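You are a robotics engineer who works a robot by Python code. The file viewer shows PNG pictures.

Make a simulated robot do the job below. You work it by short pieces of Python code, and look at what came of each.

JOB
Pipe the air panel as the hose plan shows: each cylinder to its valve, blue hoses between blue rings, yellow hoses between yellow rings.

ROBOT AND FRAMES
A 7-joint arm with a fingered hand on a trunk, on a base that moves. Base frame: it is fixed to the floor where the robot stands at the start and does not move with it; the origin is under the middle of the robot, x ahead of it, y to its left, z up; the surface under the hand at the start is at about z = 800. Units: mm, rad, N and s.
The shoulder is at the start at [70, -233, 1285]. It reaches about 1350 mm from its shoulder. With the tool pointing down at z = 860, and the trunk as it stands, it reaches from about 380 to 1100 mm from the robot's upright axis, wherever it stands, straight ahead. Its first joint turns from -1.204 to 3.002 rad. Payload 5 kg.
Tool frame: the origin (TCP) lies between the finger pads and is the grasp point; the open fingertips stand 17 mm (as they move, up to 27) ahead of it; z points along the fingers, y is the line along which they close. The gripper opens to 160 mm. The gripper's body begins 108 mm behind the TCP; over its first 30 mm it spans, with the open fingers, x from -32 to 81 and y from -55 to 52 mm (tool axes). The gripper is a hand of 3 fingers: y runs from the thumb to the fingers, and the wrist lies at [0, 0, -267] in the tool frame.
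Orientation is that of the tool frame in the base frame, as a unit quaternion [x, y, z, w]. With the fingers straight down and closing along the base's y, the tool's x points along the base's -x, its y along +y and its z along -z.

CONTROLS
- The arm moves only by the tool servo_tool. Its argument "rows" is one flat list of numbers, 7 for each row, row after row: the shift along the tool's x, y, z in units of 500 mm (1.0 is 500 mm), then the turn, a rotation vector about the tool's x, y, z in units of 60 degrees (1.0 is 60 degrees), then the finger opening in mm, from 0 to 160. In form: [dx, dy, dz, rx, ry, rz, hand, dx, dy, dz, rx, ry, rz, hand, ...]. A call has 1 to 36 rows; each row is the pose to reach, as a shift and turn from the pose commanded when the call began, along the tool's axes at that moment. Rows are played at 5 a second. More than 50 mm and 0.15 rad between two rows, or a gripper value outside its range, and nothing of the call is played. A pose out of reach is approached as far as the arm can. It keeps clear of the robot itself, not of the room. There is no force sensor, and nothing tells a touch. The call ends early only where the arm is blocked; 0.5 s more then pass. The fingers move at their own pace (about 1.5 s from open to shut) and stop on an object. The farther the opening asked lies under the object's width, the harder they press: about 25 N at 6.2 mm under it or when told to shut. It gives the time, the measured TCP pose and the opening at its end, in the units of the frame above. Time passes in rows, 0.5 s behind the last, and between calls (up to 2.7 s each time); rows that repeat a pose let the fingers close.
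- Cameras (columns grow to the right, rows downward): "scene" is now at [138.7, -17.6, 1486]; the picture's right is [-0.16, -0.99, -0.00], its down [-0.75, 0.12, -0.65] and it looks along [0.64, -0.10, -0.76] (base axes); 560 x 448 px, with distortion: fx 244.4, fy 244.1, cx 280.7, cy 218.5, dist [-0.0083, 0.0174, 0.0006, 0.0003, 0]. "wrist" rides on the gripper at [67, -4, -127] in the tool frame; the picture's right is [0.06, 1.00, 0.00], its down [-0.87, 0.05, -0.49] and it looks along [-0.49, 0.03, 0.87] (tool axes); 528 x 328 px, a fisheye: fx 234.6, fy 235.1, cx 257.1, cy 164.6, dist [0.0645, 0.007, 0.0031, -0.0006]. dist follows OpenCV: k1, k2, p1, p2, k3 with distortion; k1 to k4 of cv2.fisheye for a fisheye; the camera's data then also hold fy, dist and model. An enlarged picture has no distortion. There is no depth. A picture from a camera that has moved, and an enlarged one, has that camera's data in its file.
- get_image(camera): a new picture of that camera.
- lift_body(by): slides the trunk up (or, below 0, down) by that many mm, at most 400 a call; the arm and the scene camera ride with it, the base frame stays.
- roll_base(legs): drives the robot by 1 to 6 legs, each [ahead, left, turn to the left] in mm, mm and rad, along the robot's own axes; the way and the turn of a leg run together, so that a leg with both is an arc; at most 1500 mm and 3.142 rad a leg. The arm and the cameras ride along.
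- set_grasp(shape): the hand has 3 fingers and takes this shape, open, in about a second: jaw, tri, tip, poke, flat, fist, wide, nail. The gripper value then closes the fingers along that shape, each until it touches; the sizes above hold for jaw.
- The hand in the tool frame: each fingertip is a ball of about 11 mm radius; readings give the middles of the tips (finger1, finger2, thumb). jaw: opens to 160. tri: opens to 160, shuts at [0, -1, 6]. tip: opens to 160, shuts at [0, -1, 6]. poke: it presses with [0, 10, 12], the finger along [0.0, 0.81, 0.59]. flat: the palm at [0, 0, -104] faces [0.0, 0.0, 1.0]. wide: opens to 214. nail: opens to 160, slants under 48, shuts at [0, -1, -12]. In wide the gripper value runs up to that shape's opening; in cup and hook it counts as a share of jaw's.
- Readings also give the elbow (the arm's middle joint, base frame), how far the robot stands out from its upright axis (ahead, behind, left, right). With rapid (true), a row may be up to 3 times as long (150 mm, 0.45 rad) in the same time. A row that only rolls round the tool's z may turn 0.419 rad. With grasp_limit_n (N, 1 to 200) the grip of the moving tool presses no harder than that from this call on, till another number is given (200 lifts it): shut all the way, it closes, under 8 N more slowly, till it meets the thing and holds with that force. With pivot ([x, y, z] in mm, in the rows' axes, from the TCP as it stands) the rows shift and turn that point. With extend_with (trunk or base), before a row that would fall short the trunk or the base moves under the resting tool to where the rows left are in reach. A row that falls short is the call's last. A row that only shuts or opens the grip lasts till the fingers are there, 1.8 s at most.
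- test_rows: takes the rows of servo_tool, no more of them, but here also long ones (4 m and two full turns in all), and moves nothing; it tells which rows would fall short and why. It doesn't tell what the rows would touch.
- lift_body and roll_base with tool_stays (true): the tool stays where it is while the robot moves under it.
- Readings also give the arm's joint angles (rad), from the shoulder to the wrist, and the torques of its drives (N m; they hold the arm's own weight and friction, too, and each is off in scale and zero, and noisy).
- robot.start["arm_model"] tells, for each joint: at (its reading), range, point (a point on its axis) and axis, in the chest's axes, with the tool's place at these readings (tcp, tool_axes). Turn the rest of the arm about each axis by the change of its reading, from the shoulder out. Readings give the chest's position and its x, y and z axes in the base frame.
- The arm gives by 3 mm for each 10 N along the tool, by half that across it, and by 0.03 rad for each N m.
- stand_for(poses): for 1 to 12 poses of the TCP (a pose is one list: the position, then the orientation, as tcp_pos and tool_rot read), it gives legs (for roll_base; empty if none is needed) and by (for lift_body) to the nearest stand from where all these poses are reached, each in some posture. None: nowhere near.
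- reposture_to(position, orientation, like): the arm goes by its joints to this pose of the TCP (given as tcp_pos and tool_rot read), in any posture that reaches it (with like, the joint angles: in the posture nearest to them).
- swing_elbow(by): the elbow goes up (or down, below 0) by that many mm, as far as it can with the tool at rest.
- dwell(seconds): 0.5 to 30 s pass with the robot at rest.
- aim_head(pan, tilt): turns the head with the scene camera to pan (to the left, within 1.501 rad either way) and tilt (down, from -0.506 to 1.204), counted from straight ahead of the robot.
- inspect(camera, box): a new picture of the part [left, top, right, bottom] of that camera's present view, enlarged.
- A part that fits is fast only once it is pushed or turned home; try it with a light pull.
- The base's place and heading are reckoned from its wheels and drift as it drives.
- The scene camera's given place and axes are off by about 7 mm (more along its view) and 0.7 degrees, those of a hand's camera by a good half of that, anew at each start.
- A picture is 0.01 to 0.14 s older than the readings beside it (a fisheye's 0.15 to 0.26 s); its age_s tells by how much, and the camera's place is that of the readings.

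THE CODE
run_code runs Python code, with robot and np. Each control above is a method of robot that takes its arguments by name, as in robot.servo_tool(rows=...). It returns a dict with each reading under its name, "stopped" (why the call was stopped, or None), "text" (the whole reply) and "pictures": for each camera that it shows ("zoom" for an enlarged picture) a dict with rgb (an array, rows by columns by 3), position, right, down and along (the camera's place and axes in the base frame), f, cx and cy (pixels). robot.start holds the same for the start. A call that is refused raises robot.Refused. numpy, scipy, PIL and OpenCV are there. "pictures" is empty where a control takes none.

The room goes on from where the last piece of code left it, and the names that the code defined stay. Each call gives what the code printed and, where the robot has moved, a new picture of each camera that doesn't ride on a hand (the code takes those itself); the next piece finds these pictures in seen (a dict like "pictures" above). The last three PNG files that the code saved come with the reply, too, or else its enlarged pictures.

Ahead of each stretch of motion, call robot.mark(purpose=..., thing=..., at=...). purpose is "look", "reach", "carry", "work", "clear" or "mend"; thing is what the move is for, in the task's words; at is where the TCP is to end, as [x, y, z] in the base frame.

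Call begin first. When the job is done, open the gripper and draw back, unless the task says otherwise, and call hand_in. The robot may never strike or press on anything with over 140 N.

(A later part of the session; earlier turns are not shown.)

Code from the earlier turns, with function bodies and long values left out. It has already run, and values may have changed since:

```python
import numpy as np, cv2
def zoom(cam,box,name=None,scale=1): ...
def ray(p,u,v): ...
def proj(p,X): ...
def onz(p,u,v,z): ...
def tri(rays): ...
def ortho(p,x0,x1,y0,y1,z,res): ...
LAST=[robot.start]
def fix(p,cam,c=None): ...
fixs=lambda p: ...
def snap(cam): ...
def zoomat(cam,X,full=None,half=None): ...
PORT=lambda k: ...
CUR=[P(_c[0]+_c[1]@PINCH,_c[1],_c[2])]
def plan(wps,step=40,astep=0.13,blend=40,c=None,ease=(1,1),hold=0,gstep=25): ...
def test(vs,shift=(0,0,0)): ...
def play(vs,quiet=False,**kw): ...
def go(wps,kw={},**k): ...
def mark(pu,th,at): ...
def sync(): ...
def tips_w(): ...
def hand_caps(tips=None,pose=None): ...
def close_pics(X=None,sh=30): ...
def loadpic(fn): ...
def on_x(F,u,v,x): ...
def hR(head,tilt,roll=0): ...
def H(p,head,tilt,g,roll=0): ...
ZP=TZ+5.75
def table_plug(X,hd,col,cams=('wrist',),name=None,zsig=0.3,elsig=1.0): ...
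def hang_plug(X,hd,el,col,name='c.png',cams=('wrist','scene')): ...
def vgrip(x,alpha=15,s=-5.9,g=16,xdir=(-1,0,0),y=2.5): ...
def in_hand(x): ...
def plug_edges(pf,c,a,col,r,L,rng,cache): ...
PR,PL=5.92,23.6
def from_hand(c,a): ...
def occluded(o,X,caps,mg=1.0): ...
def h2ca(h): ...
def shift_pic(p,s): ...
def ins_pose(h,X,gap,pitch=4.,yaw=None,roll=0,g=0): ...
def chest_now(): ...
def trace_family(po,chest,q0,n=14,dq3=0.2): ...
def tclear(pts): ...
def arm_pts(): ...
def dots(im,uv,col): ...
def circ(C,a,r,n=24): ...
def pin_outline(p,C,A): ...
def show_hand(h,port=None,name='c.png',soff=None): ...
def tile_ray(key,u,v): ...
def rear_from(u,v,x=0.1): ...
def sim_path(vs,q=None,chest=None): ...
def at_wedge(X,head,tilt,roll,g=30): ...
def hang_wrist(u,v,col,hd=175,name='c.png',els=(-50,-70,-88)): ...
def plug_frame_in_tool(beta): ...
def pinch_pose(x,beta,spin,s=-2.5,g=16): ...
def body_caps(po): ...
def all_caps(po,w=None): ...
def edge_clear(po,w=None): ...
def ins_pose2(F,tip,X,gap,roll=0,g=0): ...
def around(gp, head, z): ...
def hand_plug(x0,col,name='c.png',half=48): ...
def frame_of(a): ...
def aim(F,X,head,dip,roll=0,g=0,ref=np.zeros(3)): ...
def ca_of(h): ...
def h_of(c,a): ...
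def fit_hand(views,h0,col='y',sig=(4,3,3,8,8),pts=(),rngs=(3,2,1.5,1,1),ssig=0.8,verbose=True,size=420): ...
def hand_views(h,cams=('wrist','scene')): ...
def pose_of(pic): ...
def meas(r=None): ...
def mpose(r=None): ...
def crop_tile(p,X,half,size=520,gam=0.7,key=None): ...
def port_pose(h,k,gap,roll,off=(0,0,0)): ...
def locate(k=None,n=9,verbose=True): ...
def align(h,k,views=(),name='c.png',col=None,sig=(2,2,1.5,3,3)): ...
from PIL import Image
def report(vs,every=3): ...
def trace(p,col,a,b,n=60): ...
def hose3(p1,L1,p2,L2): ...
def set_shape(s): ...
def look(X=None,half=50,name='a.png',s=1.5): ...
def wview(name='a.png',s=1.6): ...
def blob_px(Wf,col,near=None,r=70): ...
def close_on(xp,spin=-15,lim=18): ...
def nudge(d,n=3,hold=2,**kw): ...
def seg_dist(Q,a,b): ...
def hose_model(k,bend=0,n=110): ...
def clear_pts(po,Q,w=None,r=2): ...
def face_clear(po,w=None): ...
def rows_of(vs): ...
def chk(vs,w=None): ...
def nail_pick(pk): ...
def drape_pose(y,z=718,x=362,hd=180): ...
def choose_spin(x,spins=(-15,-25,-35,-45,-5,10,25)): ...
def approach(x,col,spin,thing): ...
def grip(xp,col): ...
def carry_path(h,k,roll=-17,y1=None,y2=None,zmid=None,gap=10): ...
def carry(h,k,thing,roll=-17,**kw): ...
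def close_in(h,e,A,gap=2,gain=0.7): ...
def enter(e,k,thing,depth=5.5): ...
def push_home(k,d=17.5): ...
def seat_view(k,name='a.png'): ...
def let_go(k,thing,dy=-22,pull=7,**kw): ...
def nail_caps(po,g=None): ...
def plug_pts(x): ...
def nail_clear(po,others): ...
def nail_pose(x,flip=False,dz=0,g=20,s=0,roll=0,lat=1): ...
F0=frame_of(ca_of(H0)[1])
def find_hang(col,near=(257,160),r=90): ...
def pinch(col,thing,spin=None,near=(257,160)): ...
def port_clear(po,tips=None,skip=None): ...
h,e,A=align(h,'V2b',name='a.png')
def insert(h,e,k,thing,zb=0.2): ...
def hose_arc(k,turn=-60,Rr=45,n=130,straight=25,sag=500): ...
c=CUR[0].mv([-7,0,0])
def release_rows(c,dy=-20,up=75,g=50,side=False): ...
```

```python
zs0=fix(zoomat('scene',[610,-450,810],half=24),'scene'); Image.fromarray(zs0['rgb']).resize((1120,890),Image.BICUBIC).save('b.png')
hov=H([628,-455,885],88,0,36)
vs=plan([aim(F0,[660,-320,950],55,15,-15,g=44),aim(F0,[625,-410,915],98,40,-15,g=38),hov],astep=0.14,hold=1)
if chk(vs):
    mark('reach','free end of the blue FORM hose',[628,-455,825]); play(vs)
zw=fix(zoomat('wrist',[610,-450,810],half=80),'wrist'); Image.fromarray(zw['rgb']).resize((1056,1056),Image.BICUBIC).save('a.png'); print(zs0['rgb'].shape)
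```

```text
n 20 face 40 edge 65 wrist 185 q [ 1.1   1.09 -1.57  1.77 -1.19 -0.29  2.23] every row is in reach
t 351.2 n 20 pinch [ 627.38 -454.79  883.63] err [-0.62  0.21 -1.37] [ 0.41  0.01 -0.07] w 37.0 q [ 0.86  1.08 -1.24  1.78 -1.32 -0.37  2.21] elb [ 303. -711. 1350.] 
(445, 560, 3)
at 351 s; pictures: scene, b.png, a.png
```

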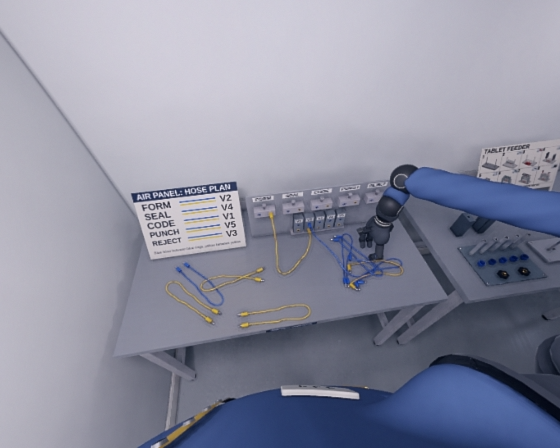

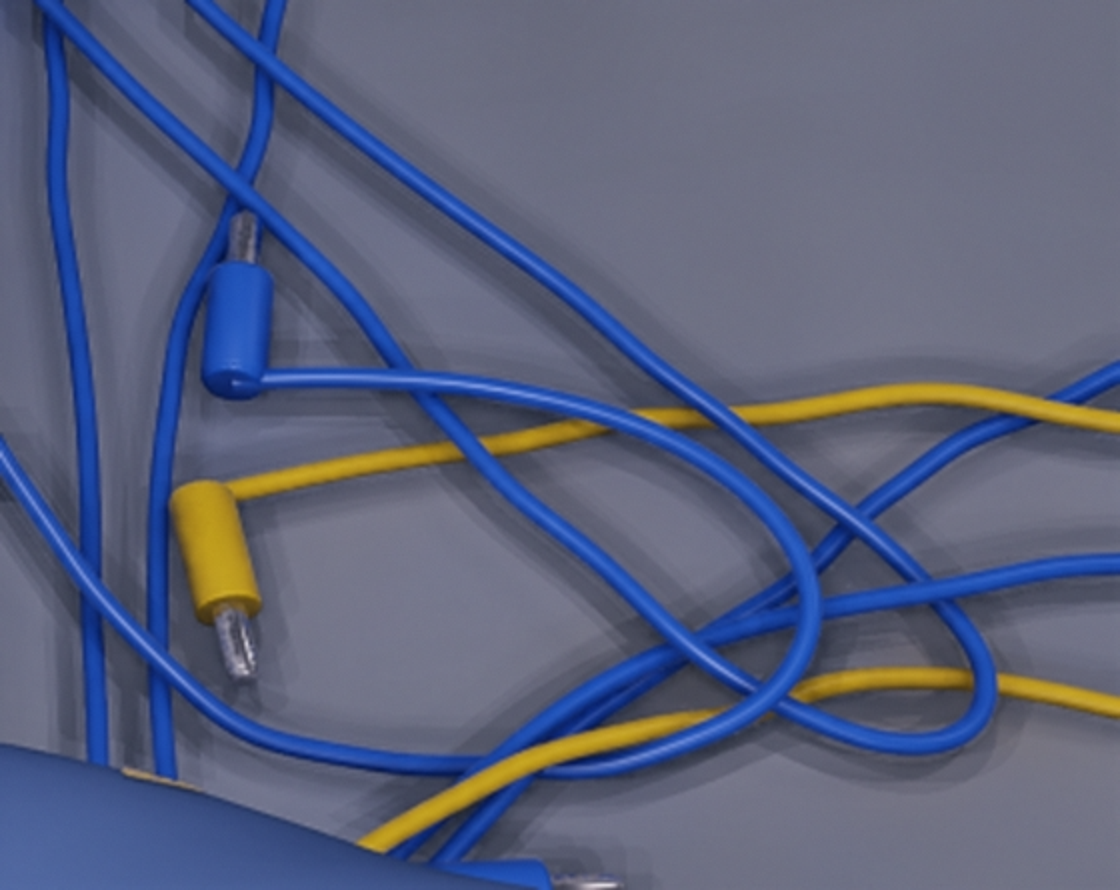

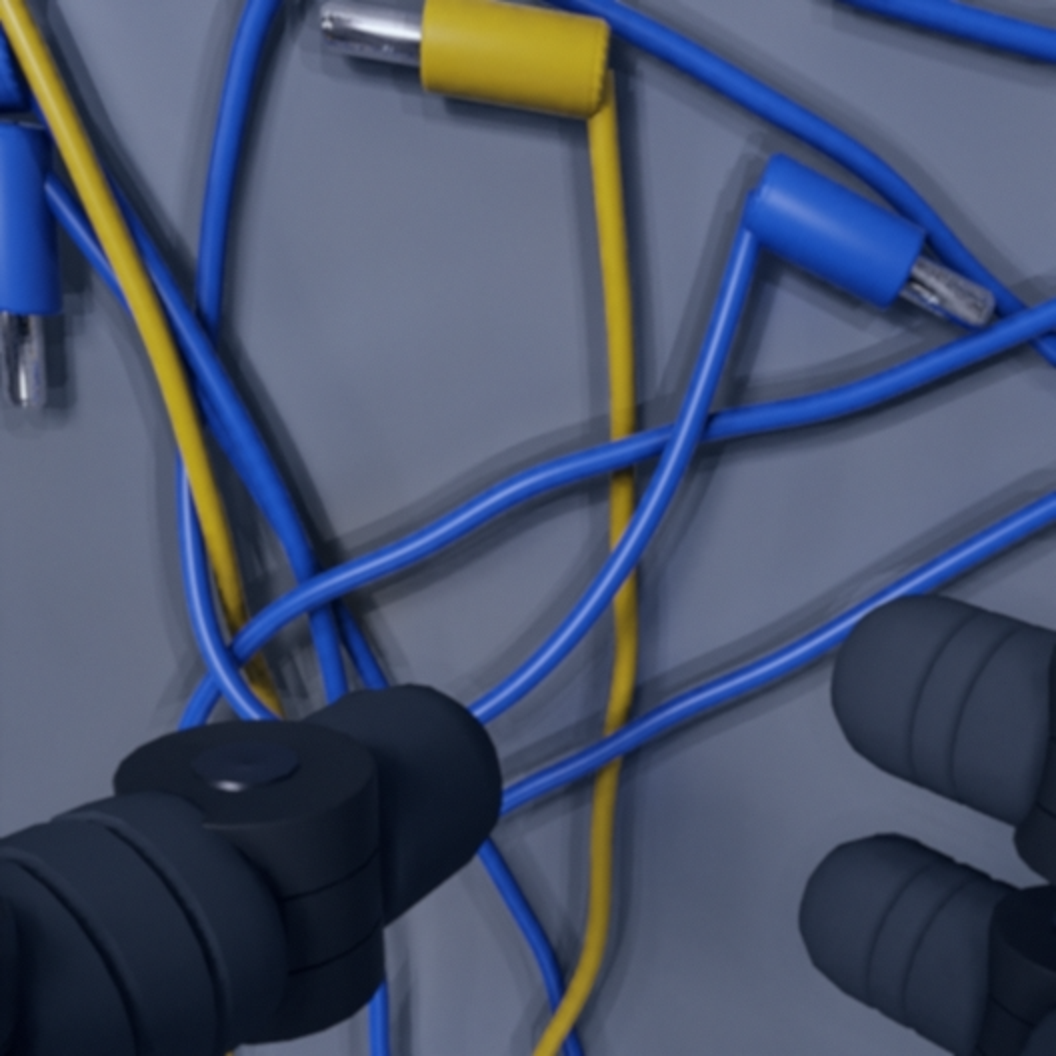

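```python
from scipy.interpolate import splprep,splev
def poly(pts,n,s=2.0):
    pts=np.array(pts,float)/s; tck,_=splprep(pts.T,s=0,k=min(3,len(pts)-1)); return np.array(splev(np.linspace(0,1,n),tck)).T
A1=hose3(zw,poly([(745,240),(690,430),(620,565),(540,665),(480,715)],9),zs0,poly([(262,378),(420,382),(560,400),(660,435),(750,490),(812,600)],300)); print(A1)
print(hose3(zw,poly([(900,375),(715,425),(540,480),(330,587)],5),zs0,poly([(240,190),(350,300),(420,390),(510,490),(690,640)],300)))
print(hose3(zw,poly([(1000,525),(800,655),(620,745),(520,800)],4),zs0,poly([(380,150),(560,285),(700,400),(840,510)],300)))
print([onz(zw,u/2,v/2,803.5).round(0) for u,v in[(600,120),(620,400),(625,650),(600,900)]])
```

```text
[[ 637.3  -400.52  809.43    0.03]
 [ 635.66 -409.47  809.07    0.03]
 [ 633.13 -418.56  810.3     0.02]
 [ 629.77 -427.51  812.62    0.05]
 [ 625.62 -436.09  815.53    0.07]
 [ 620.52 -444.61  818.47    0.03]
 [ 614.51 -452.72  820.96    0.04]
 [ 607.39 -460.39  822.93    0.06]
 [ 599.04 -467.3   824.63    0.06]]
[[ 660.65 -417.65  812.04    0.07]
 [ 639.47 -423.52  813.2     0.  ]
 [ 617.94 -430.15  813.02    0.05]
 [ 596.49 -438.52  814.19    0.02]
 [ 575.31 -450.61  814.72    0.  ]]
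[[ 677.67 -438.23  815.03    0.04]
 [ 656.96 -457.4   808.6     0.04]
 [ 630.81 -473.    807.98    0.03]
 [ 602.75 -491.03  805.74    0.03]]
[array([ 617., -386.,  804.]), array([ 620., -424.,  804.]), array([ 621., -464.,  804.]), array([ 617., -512.,  804.])]
at 351 s; pictures: none, as the robot has not moved
```

```python
pk=H([611.5,-456,828.5],60,0,20)
vs=plan([pk.mv([0,0,26],g=24),pk],step=18,blend=10,gstep=6)
print(test(vs)); mark('reach','free end of the blue FORM hose',pk)
play(vs,quiet=True); play([pk.mv([0,0,0],g=0)],grasp_limit_n=4); print(LAST[0]['fingertips'])
mark('carry','free end of the blue FORM hose',[388,-275,815])
go([pk.mv([-8,0,40],g=0),H([530,-440,895],100,0,0)],step=24,blend=25)
wview('b.png',1.6); look([570,-420,810],44,'a.png',2)
```

```text
every row is in reach
t 354.8 n 1 pinch [ 611.48 -456.77  828.09] err [-0.02 -0.77 -0.41] [0.05 0.08 0.1 ] w 0.1 q [ 0.76  1.06 -1.22  1.74 -1.25 -0.42  2.63] elb [ 284. -704. 1324.] 
[[14.9, 5.7, 8.4], [-15.2, 8.4, 8.4], [-0.4, -10.4, 6.9]]
t 357.4 n 9 pinch [ 527.28 -439.73  894.13] err [-2.72  0.27 -0.87] [ 0.33 -0.01 -0.31] w 0.1 q [ 0.78  1.19 -1.24  2.01 -1.29 -0.43  2.11] elb [ 249. -741. 1370.]
at 358 s; pictures: scene, b.png, a.png
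```

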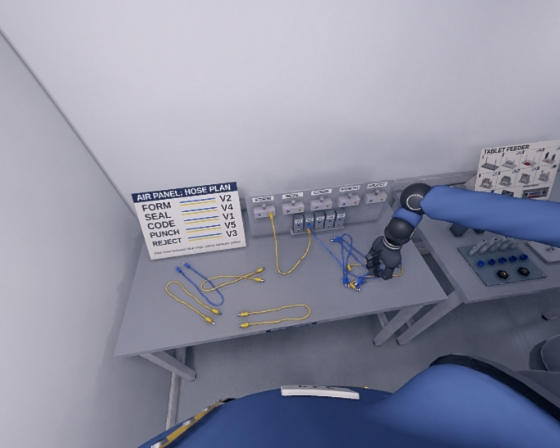

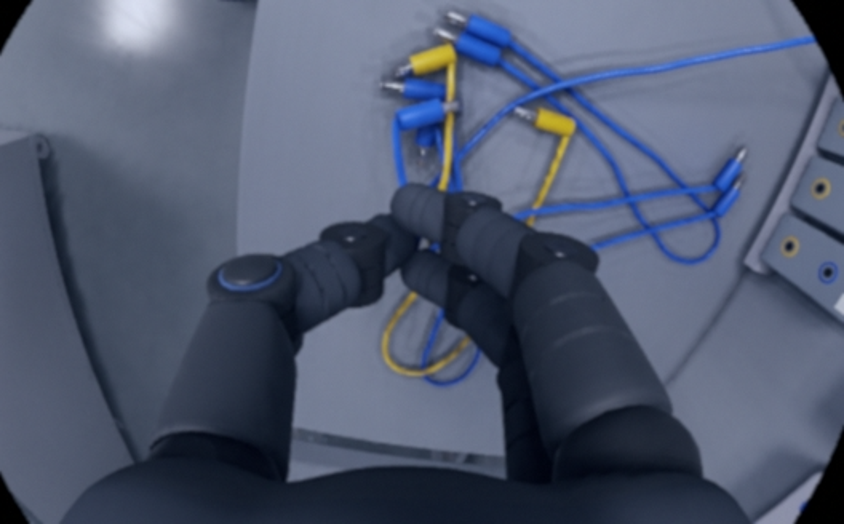

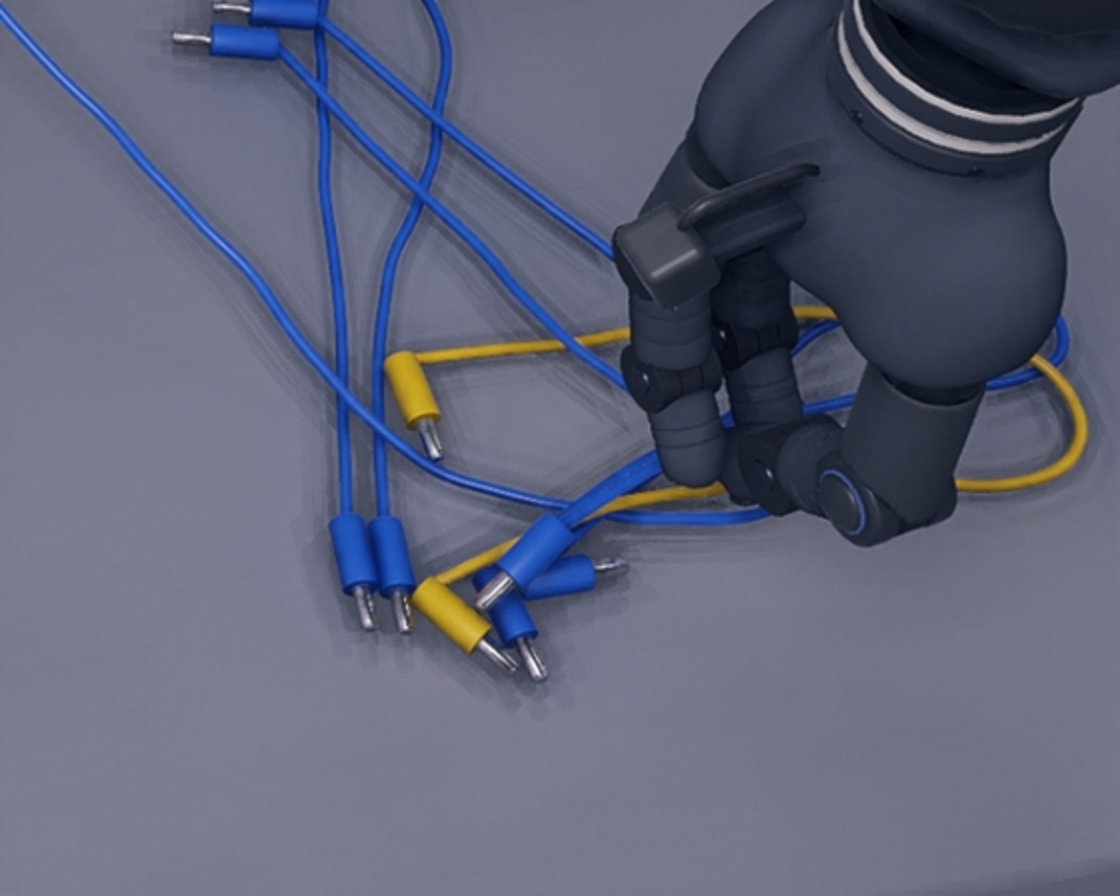

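```python
vs=plan([H([482,-462,990],115,0,0),H([415,-320,965],165,-5,0)],step=36,blend=45,astep=0.14)
if chk(vs): play(vs)
look([600,-380,830],56,'a.png',2); wview('b.png',1.4)
```

```text
n 11 face 212 edge 88 wrist 322 q [ 1.04  1.12 -1.59  2.42 -1.39 -0.61  1.51] every row is in reach
t 360.6 n 11 pinch [ 416.   -319.91  964.76] err [ 1.    0.09 -0.24] [ 0.18 -0.01  0.  ] w 0.1 q [ 1.19  1.12 -1.77  2.44 -1.33 -0.61  1.53] elb [ 329. -722. 1422.]
at 361 s; pictures: scene, a.png, b.png
```

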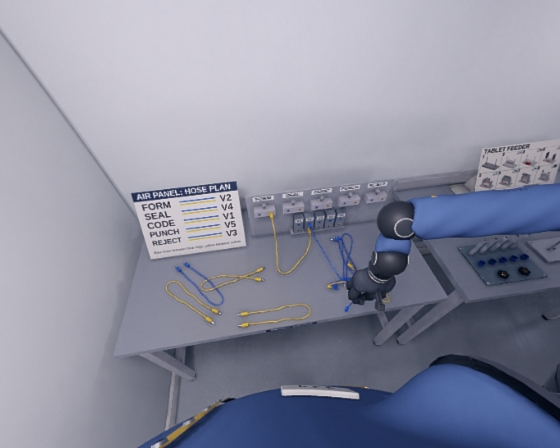

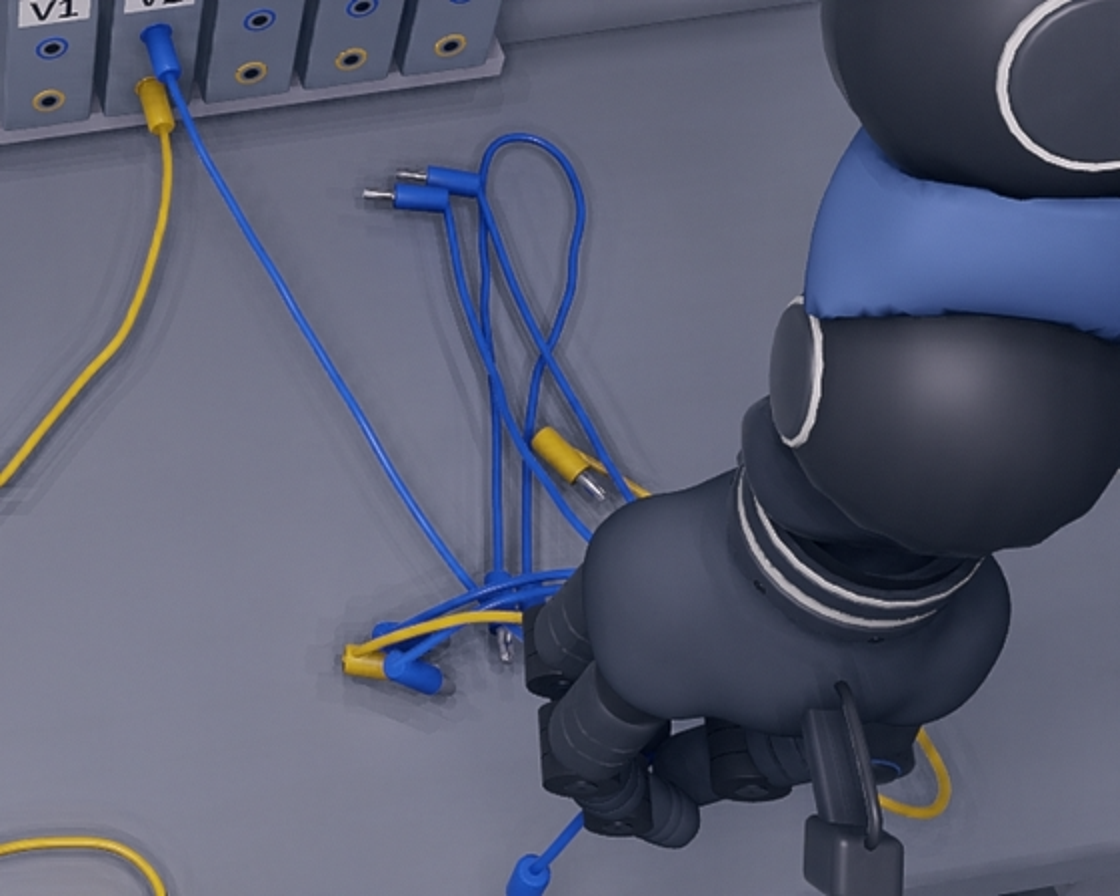

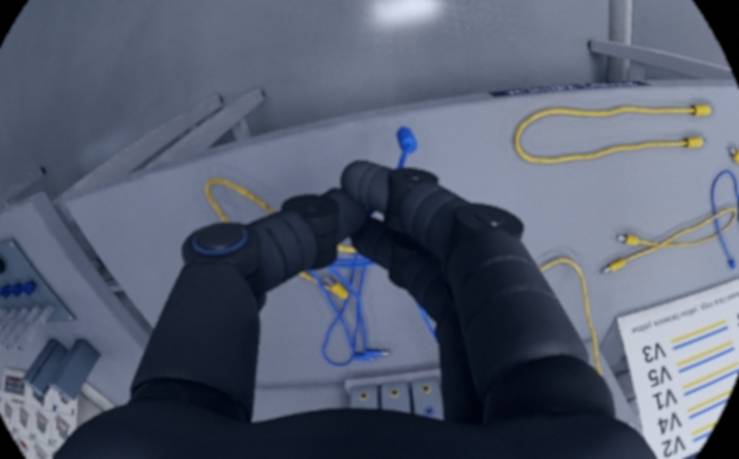

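```python
rel=H([385,-335,812],180,-15,0)
vs=plan([H([385,-332,880],178,-10,0),rel],step=30,blend=30)
mark('carry','free end of the blue FORM hose',rel)
if chk(vs): play(vs)
up=H([330,-335,860],180,-20,44)
mark('clear','free end of the blue FORM hose',up)
play([rel.mv([0,0,0],g=30)]+plan([up],c=rel.mv([0,0,0],g=44)),grasp_limit_n=18)
look([590,-400,805],50,'a.png',2.4)
```

```text
n 8 face 352 edge 5 wrist 235 q [ 0.6   1.21 -1.58  2.25 -0.6  -0.96  0.51] every row is in reach
t 363.5 n 8 pinch [ 384.   -336.05  812.46] err [-1.   -1.05  0.46] [ 0.19  0.08 -0.18] w 0.1 q [ 0.81  1.2  -1.85  2.25 -0.52 -0.96  0.54] elb [ 234. -744. 1360.] 
t 365.8 n 5 pinch [ 328.6  -334.67  861.09] err [-1.4   0.33  1.09] [-0.03 -0.12 -0.12] w 43.9 q [ 0.67  1.31 -1.89  2.4  -0.01 -1.09  0.09] elb [ 173. -766. 1385.]
at 366 s; pictures: scene, a.png
```

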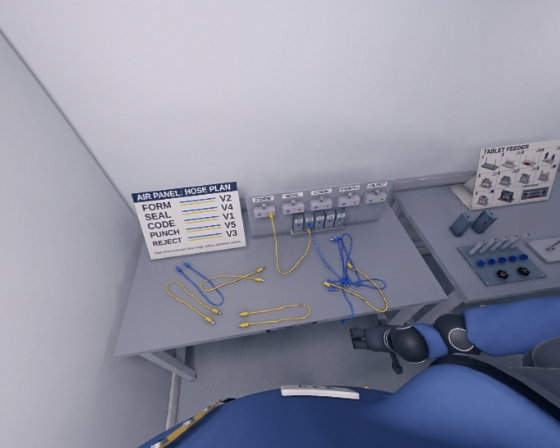

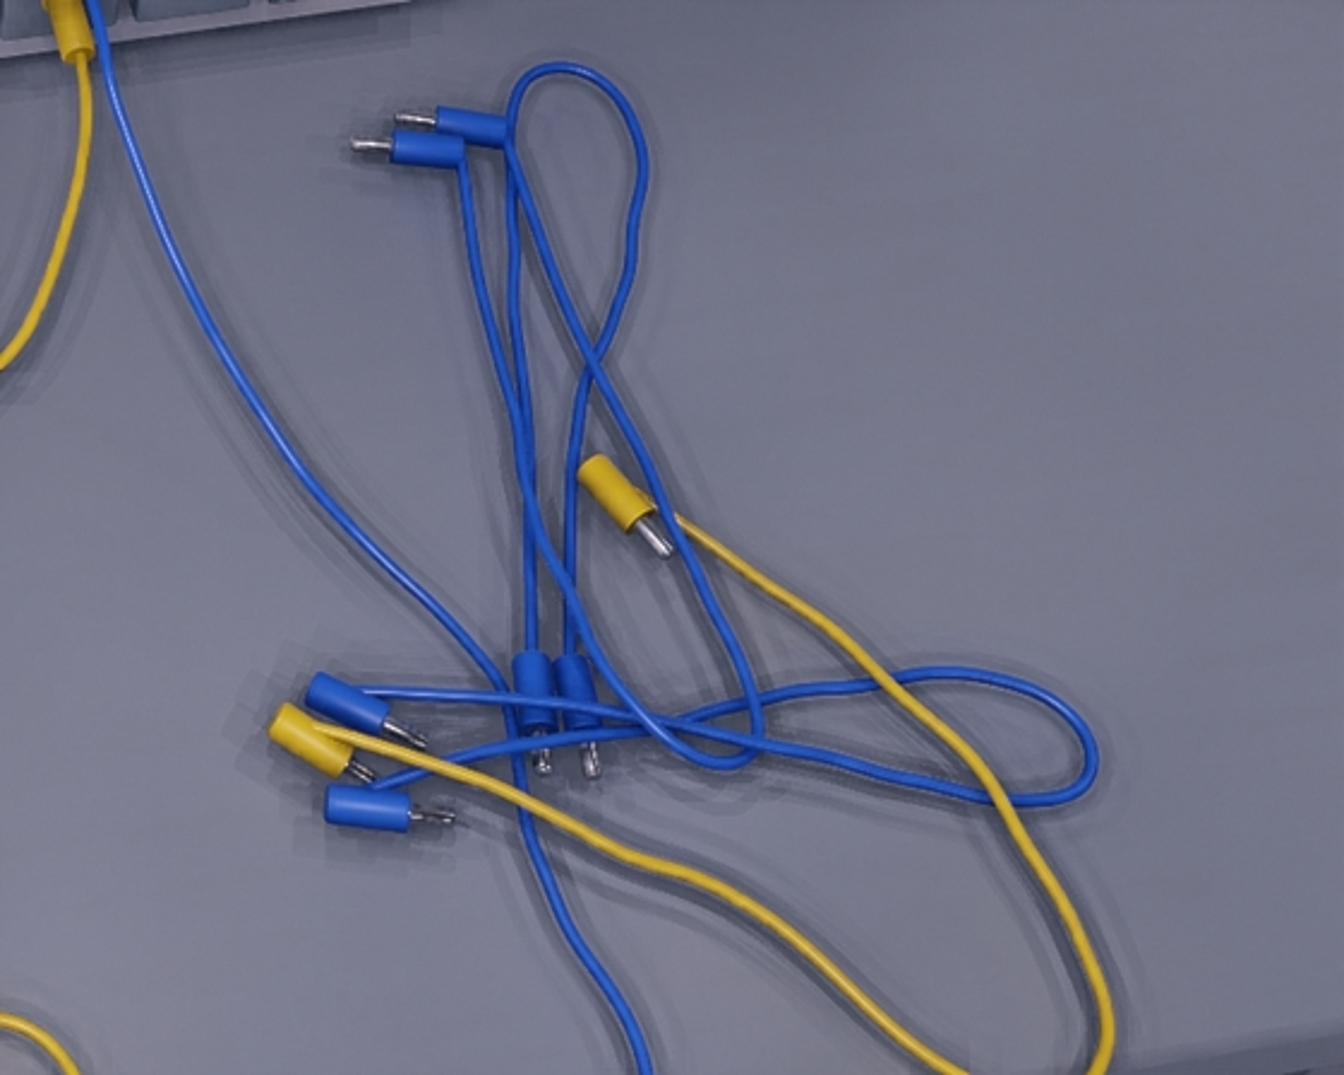

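```python
def pilemap(x0,x1,y0,y1,res=0.35,z=804,name='a.png',grid=50):
    S=fixs(snap('scene')); out,_=ortho(S,x0,x1,y0,y1,z,res)
    cs=proj(S,np.array([[x,y,z] for x in(x0,x1) for y in(y0,y1)])); lo=cs.min(0); hi=cs.max(0)
    for u in np.arange(lo[0]-5,hi[0],60):
        for v in np.arange(lo[1]-5,hi[1],48):
            im,ok=ortho(fixs(zoom('scene',[max(0,u),max(0,v),min(560,u+75),min(448,v+60)])),x0,x1,y0,y1,z,res); out[ok]=im[ok]
    out=np.ascontiguousarray(out)
    for x in range(int(np.ceil(x0/grid)*grid),int(x1),grid):
        cv2.putText(out,str(x),(2,int((x1-x)/res)),0,0.45,(255,0,0),1)
        for y in range(int(np.ceil(y0/grid)*grid),int(y1),grid): cv2.drawMarker(out,(int((y1-y)/res),int((x1-x)/res)),(255,60,60),0,5,1)
    for y in range(int(np.ceil(y0/grid)*grid),int(y1),grid): cv2.putText(out,str(y),(int((y1-y)/res)-14,out.shape[0]-6),0,0.45,(255,0,0),1)
    Image.fromarray(out).save(name); return out
pilemap(380,810,-600,-220,0.38);
z=zoomat('scene',[520,-350,808],half=17); Image.fromarray(z['rgb']).resize((1120,890),Image.BICUBIC).save('b.png')
```

```text
at 366 s; pictures: a.png, b.png
```

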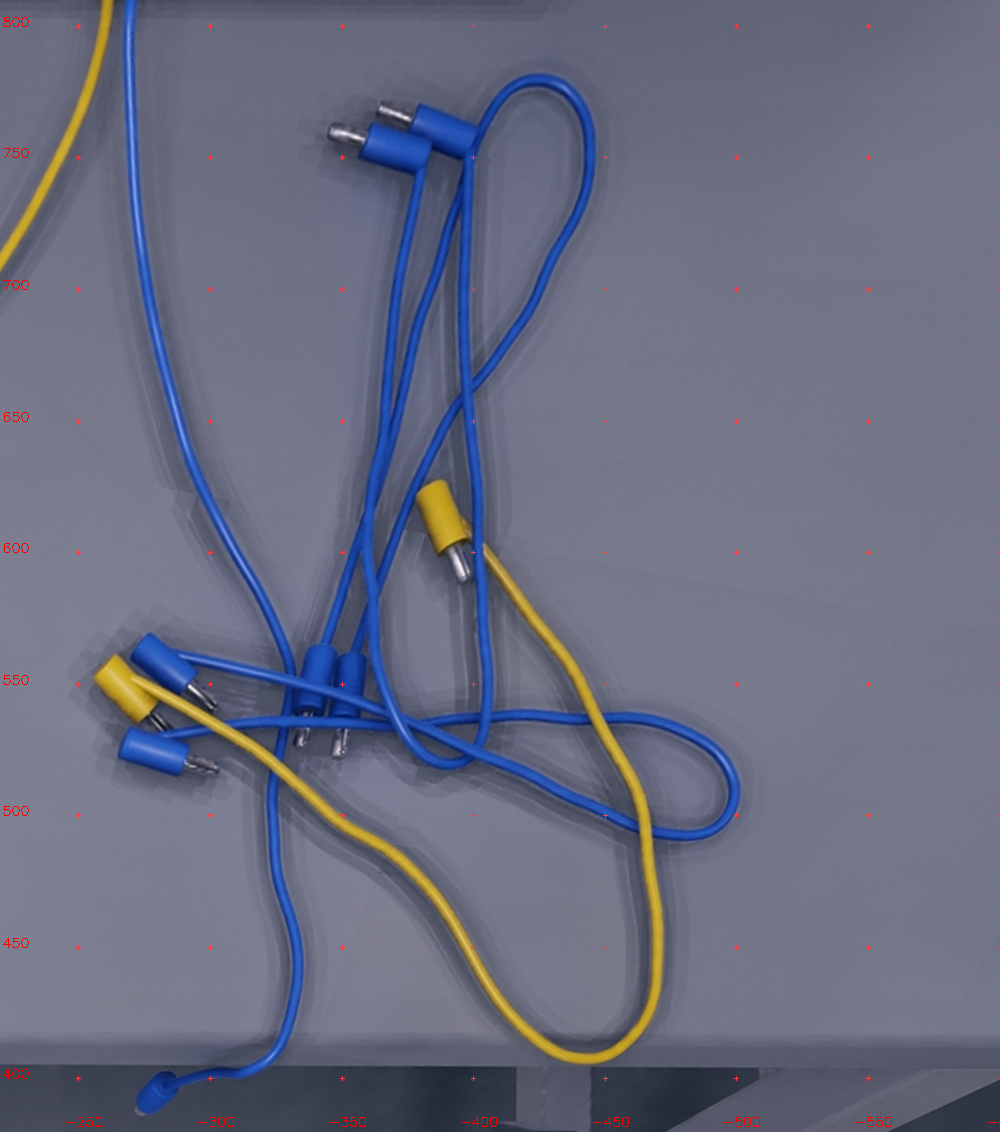

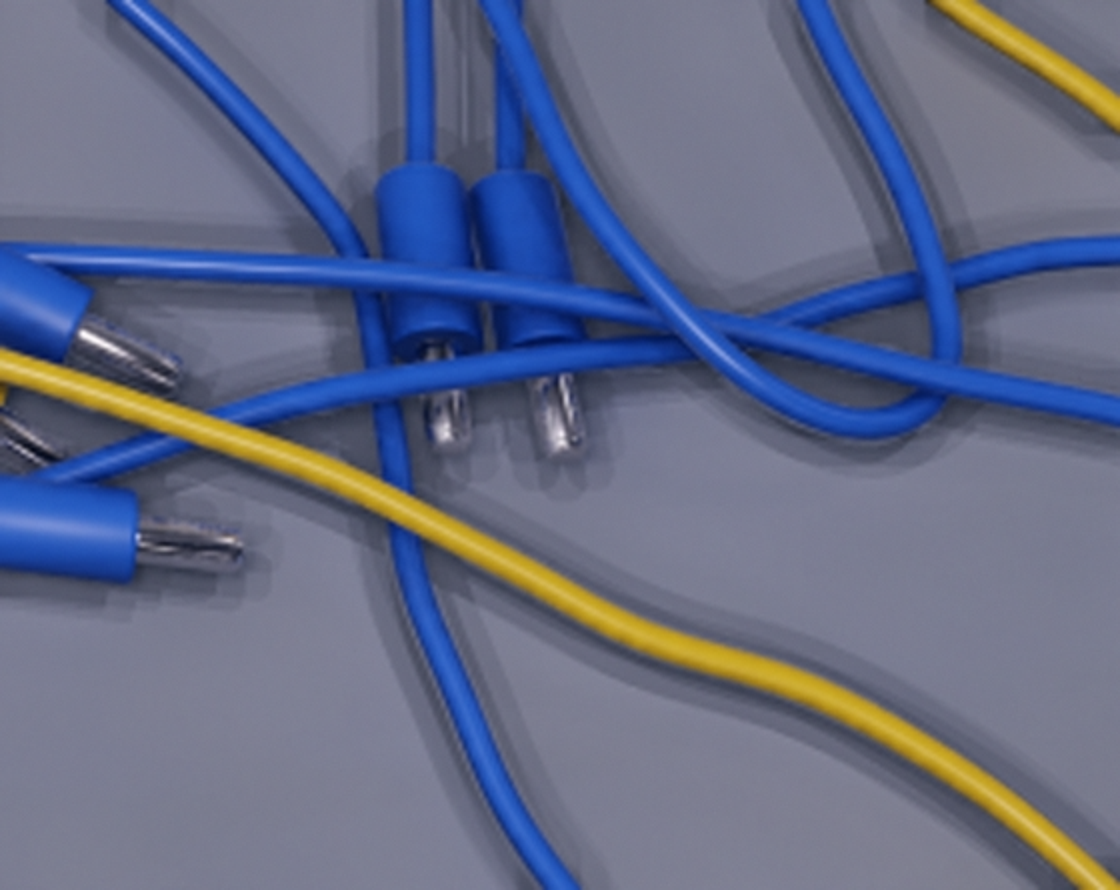

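```python
zs0=fix(zoomat('scene',[530,-335,810],half=22),'scene'); Image.fromarray(zs0['rgb']).resize((1120,890),Image.BICUBIC).save('b.png')
hov=H([508,-335,885],75,0,30)
vs=plan([H([400,-335,895],140,-8,36),hov],astep=0.14,hold=1)
for X,hd in(([560,-420,1250],100),([650,-660,1280],150),([700,-670,1280],180),([560,-420,1320],100)):
    print(X,test(plan([hov,H(X,hd,0,0)],step=120,astep=0.4))[:150])
if chk(vs):
    mark('reach','yellow hose on top of the tangle',[508,-335,820]); play(vs)
zw=fix(zoomat('wrist',[530,-325,810],half=70),'wrist'); Image.fromarray(zw['rgb']).resize((1056,1056),Image.BICUBIC).save('a.png')
```

```text
[560, -420, 1250] every row is in reach
[650, -660, 1280] every row is in reach
[700, -670, 1280] every row is in reach
[560, -420, 1320] every row is in reach
n 17 face 221 edge 65 wrist 299 q [ 1.05  1.05 -1.63  2.08 -1.24 -0.47  2.8 ] every row is in reach
t 369.5 n 17 pinch [ 508.31 -335.13  885.87] err [ 0.31 -0.13  0.87] [ 0.11 -0.02 -0.05] w 30.8 q [ 1.07  1.05 -1.65  2.1  -1.23 -0.47  2.81] elb [ 342. -705. 1382.]
at 369 s; pictures: scene, b.png, a.png
```

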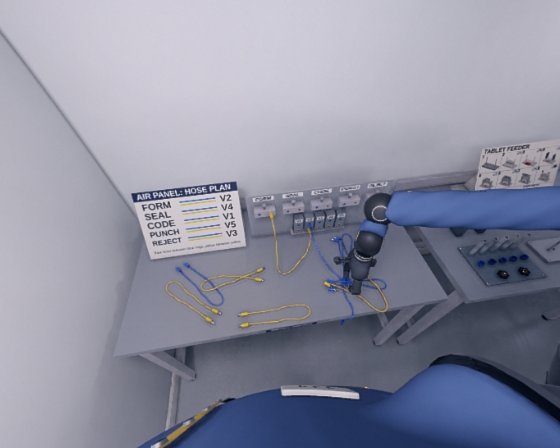

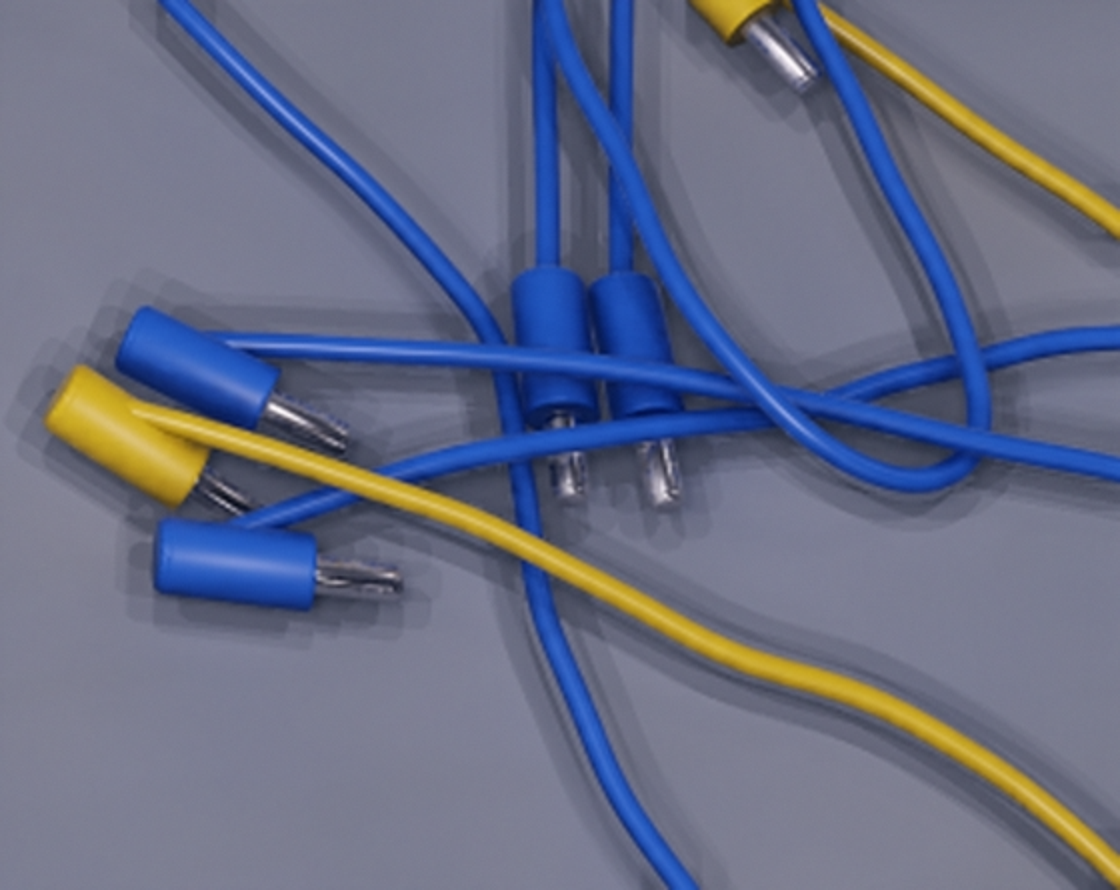

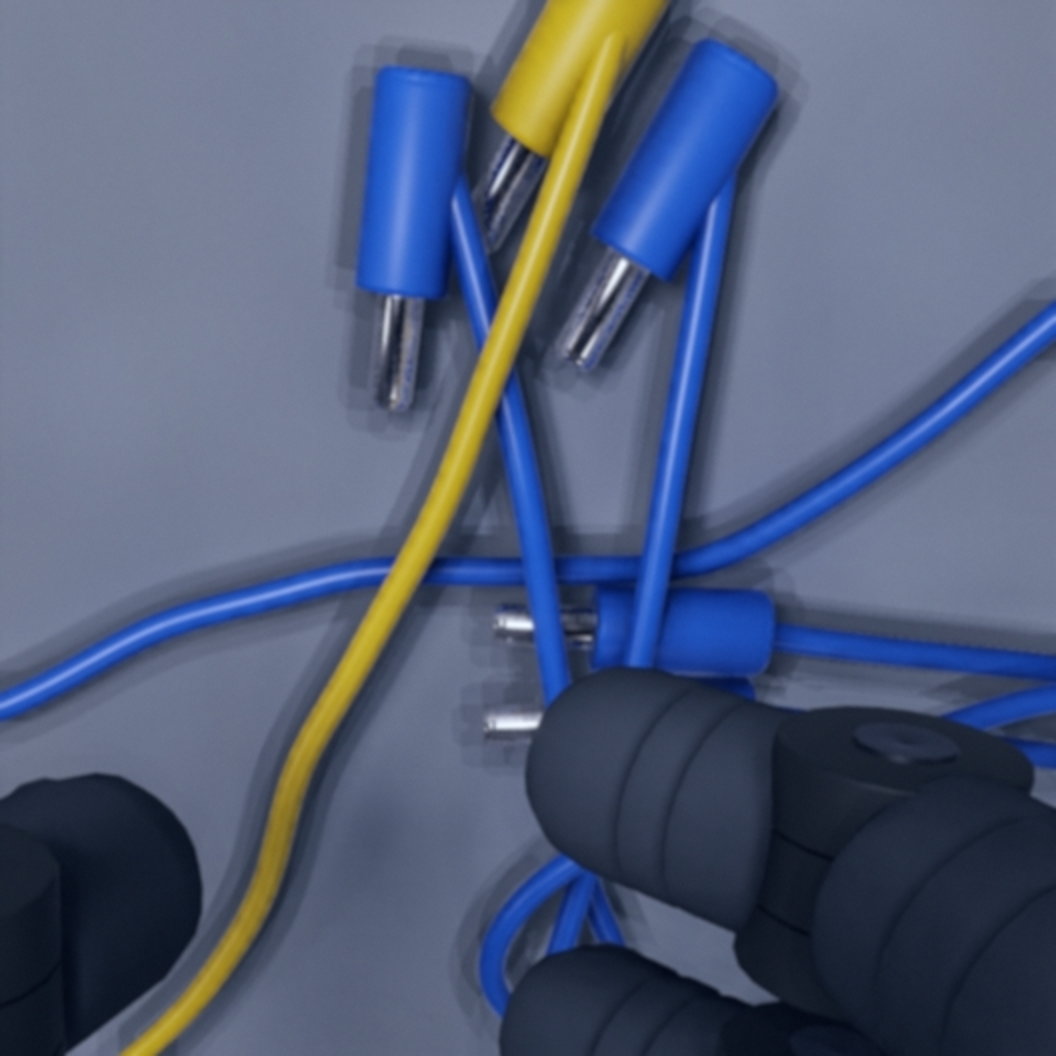

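```python
def tie(zw,zs,pairs,z=ZP):
    d=np.array([np.array(b)/2-proj(zs,onz(zw,a[0]/2,a[1]/2,z)) for a,b in pairs]); print('scene offset px',d.round(1).tolist())
    q=dict(zs); q['cx']=zs['cx']+d[:,0].mean(); q['cy']=zs['cy']+d[:,1].mean(); return q
zs1=tie(zw,zs0,[((395,400),(398,580)),((580,358),(343,439)),((499,625),(568,490)),((488,723),(662,500))])
print(hose3(zw,poly([(600,70),(540,240),(480,420),(410,570),(310,750),(265,885),(150,1040)],13),zs1,poly([(140,415),(280,455),(400,495),(530,545),(640,610),(740,660),(850,700),(1000,790),(1110,880)],400)))
print(hose3(zw,poly([(460,200),(500,370),(535,520),(555,690)],5),zs1,poly([(245,523),(400,470),(520,440),(660,422),(780,418)],300)))
print(hose3(zw,poly([(722,200),(695,350),(665,520),(645,660)],5),zs1,poly([(230,343),(400,350),(520,358),(660,375),(780,395)],300)))
print([onz(zw,u/2,v/2,804).round(0) for u,v in[(20,695),(200,610),(380,572),(560,570),(720,555)]],[onz(zw,u/2,v/2,ZP).round(0) for u,v in[(499,625),(488,723),(395,400)]])
```

```text
scene offset px [[9.9, 9.3], [7.0, 9.6], [5.5, 5.6], [6.4, 6.4]]
[[ 549.56 -268.08  812.96    0.08]
 [ 544.68 -275.59  814.87    0.1 ]
 [ 540.11 -283.9   814.97    0.06]
 [ 535.51 -292.72  814.18    0.09]
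 [ 530.32 -301.96  813.69    0.  ]
 [ 524.27 -310.77  815.01    0.09]
 [ 517.15 -319.81  815.81    0.08]
 [ 509.01 -329.07  814.67    0.  ]
 [ 500.57 -339.93  811.74    0.06]
 [ 493.09 -352.19  809.93    0.01]
 [ 485.41 -366.15  807.3     0.06]
 [ 474.4  -381.88  800.11    0.01]
 [ 460.59 -390.26  802.05    0.01]]
[[ 531.4  -278.58  809.33    0.44]
 [ 532.54 -292.12  812.11    0.05]
 [ 533.91 -306.82  814.04    0.04]
 [ 534.72 -322.47  815.08    0.07]
 [ 533.71 -339.01  816.94    0.07]]
[[ 562.64 -285.46  807.59    0.92]
 [ 559.29 -297.16  808.35    0.05]
 [ 554.8  -309.72  811.6     0.03]
 [ 550.45 -323.26  813.67    0.04]
 [ 546.72 -338.97  812.29    0.02]]
[array([ 458., -329.,  804.]), array([ 487., -322.,  804.]), array([ 513., -322.,  804.]), array([ 538., -327.,  804.]), array([ 560., -329.,  804.])] [array([ 528., -332.,  808.]), array([ 524., -345.,  808.]), array([ 519., -300.,  808.])]
at 369 s; pictures: none, as the robot has not moved
```

```python
pk=H([491,-355.5,819.3],60,0,15)
vs=plan([pk.mv([0,0,26],g=17),pk],step=18,blend=10,gstep=6)
t=test(vs); print(t)
if t.startswith('every'):
    mark('reach','yellow hose on top of the tangle',pk)
    play(vs); play([pk.mv([0,0,0],g=0)],grasp_limit_n=8); print(LAST[0]['fingertips'])
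    mark('carry','yellow hose out of the tangle',[385,-665,815])
    go([pk.mv([0,0,30],g=0),H([505,-375,920],75,0,0)],step=24,blend=15)
    look([540,-390,830],44,'a.png',2); wview('b.png',1.4)
```

```text
every row is in reach
t 371.3 n 7 pinch [ 489.54 -355.83  820.04] err [-1.46 -0.33  0.74] [ 0.06 -0.01  0.25] w 13.7 q [ 0.96  1.07 -1.67  2.02 -1.09 -0.53  2.93] elb [ 321. -707. 1358.] 
t 372.2 n 1 pinch [ 489.46 -355.17  820.78] err [-1.54  0.33  1.48] [ 0.08 -0.08 -0.16] w 0.0 q [ 0.97  1.07 -1.67  2.02 -1.09 -0.53  2.94] elb [ 320. -707. 1359.] 
[[14.4, 9.5, 7.9], [-15.2, 7.3, 8.2], [-0.6, -11.8, 6.9]]
t 374.2 n 7 pinch [ 505.16 -375.06  920.12] err [ 0.16 -0.06  0.12] [ 0.13 -0.14 -0.16] w 0.0 q [ 1.11  1.15 -1.63  2.14 -1.25 -0.42  2.77] elb [ 309. -726. 1411.]
at 374 s; pictures: scene, a.png, b.png
```

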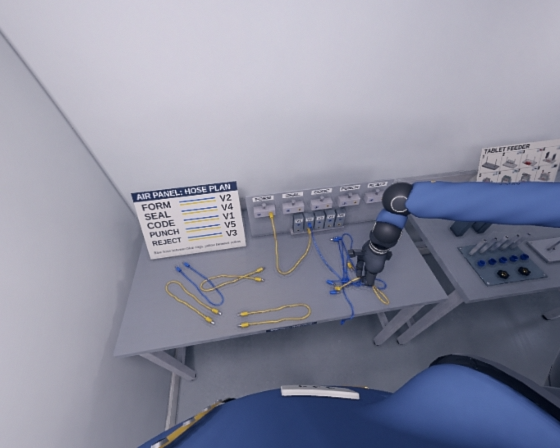

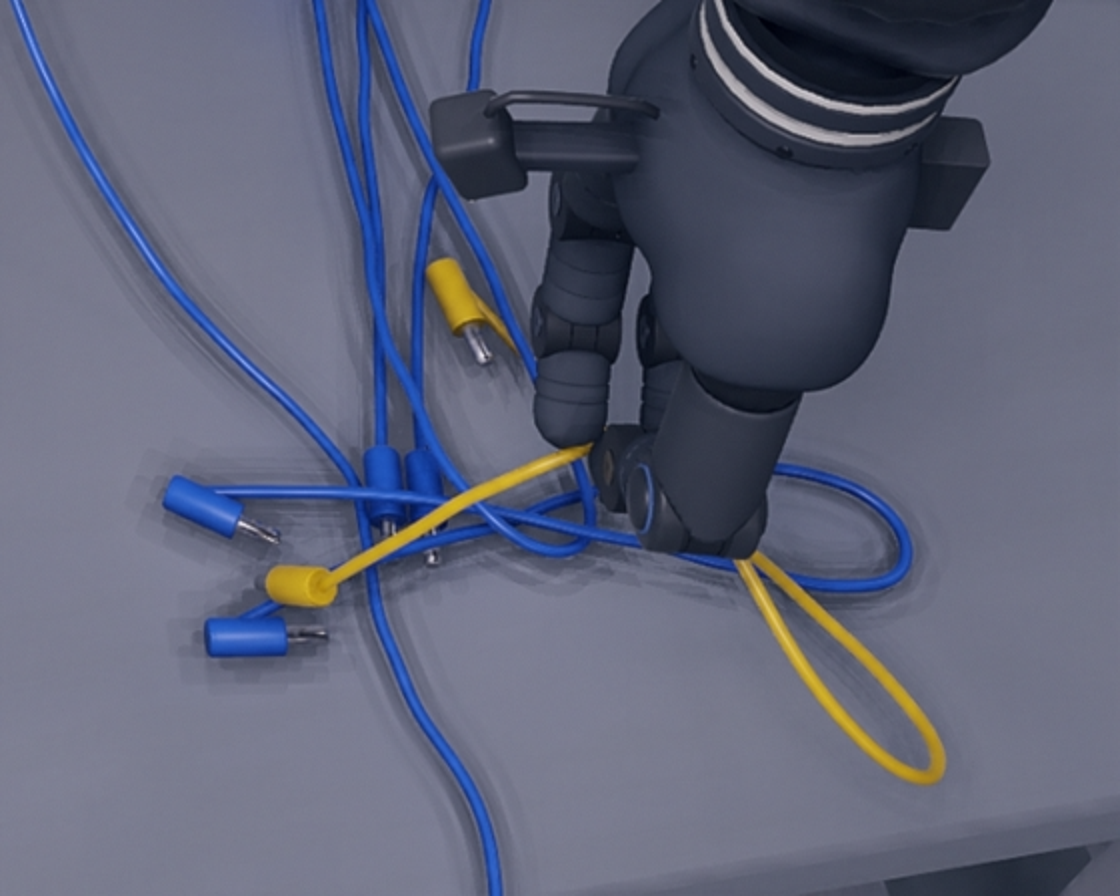

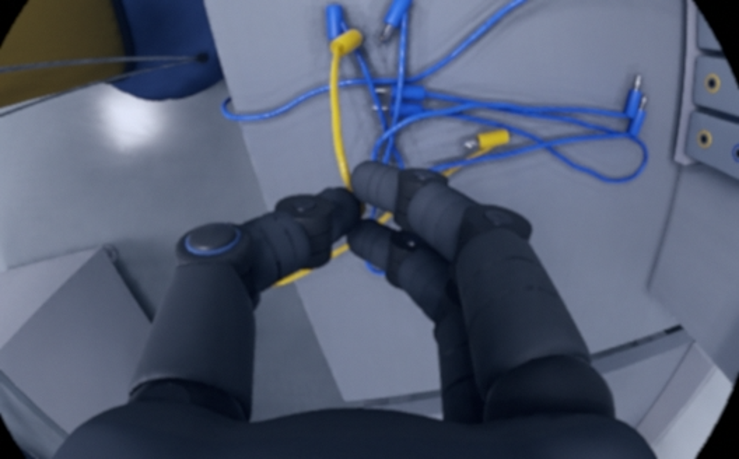

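```python
top=H([700,-630,1245],165,0,0)
vs=plan([H([575,-430,1150],90,0,0),H([600,-450,1255],110,0,0),top],step=36,blend=70,astep=0.12)
if chk(vs): play(vs)
s=snap('scene'); Image.fromarray(s['rgb'][130:350,270:540]).resize((1080,880),Image.BICUBIC).save('a.png'); wview('b.png',1.4)
```

```text
n 20 face 56 edge 114 wrist 348 q [ 2.19  1.16 -2.28  1.65 -1.42  0.22  0.69] every row is in reach
t 379.7 n 20 pinch [ 698.69 -630.01 1245.85] err [-1.31 -0.01  0.85] [-0.06 -0.03 -0.25] w 0.0 q [ 2.16  1.18 -2.22  1.68 -1.45  0.19  0.71] elb [ 283. -742. 1652.]
at 381 s; pictures: scene, a.png, b.png
```

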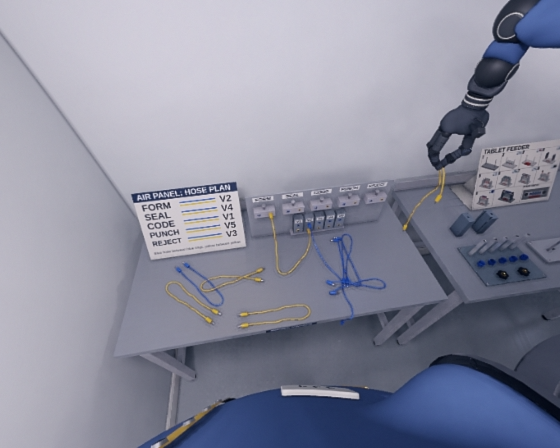

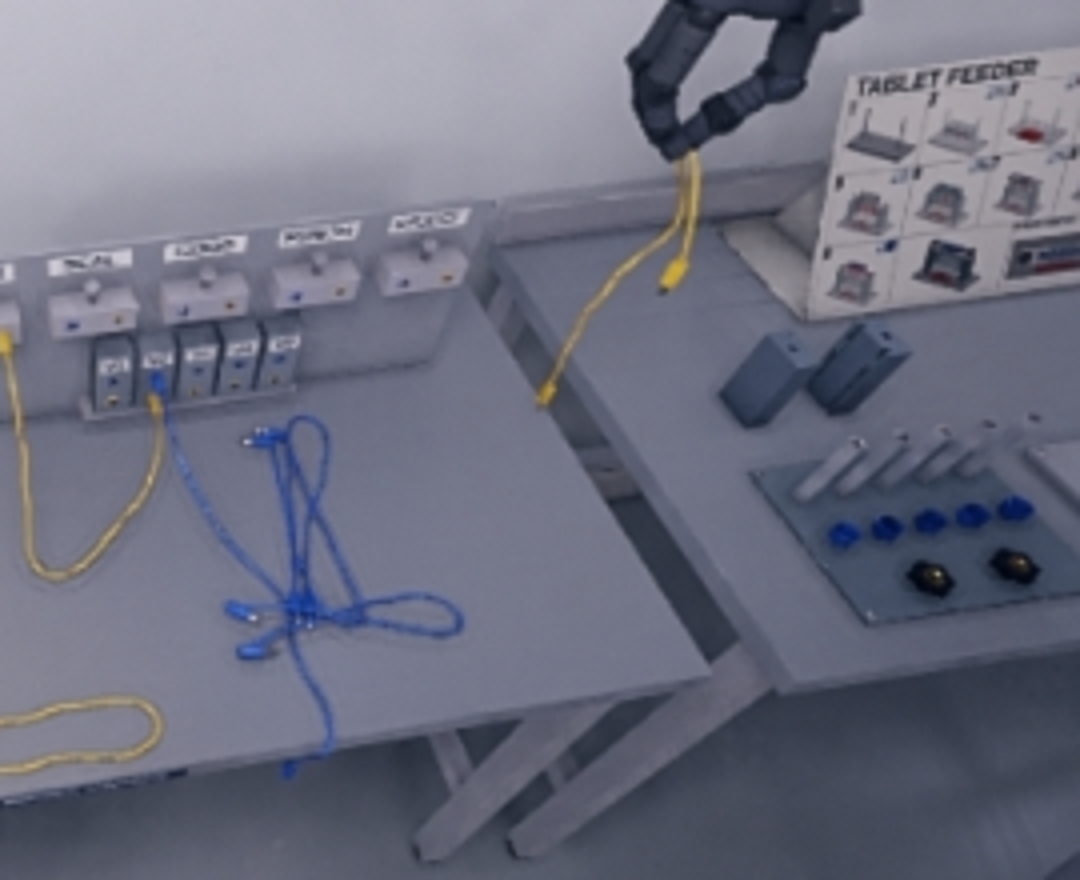

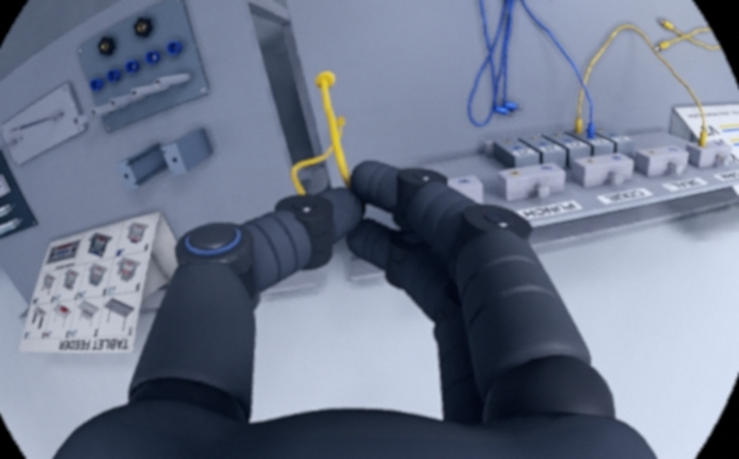

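```python
S=fixs(snap('scene')); Wf=fix(snap('wrist'),'wrist')
zs=zoom('scene',[385,205,430,245],'a.png'); zw=zoom('wrist',[200,50,290,140],'b.png')
print(tri([ray(S,406.3,229),ray(Wf,243,88)]))
```

```text
(array([ 716.86, -668.57,  871.8 ]), [4.557135541334866, 4.557135541334659])
at 381 s; pictures: a.png, b.png
```

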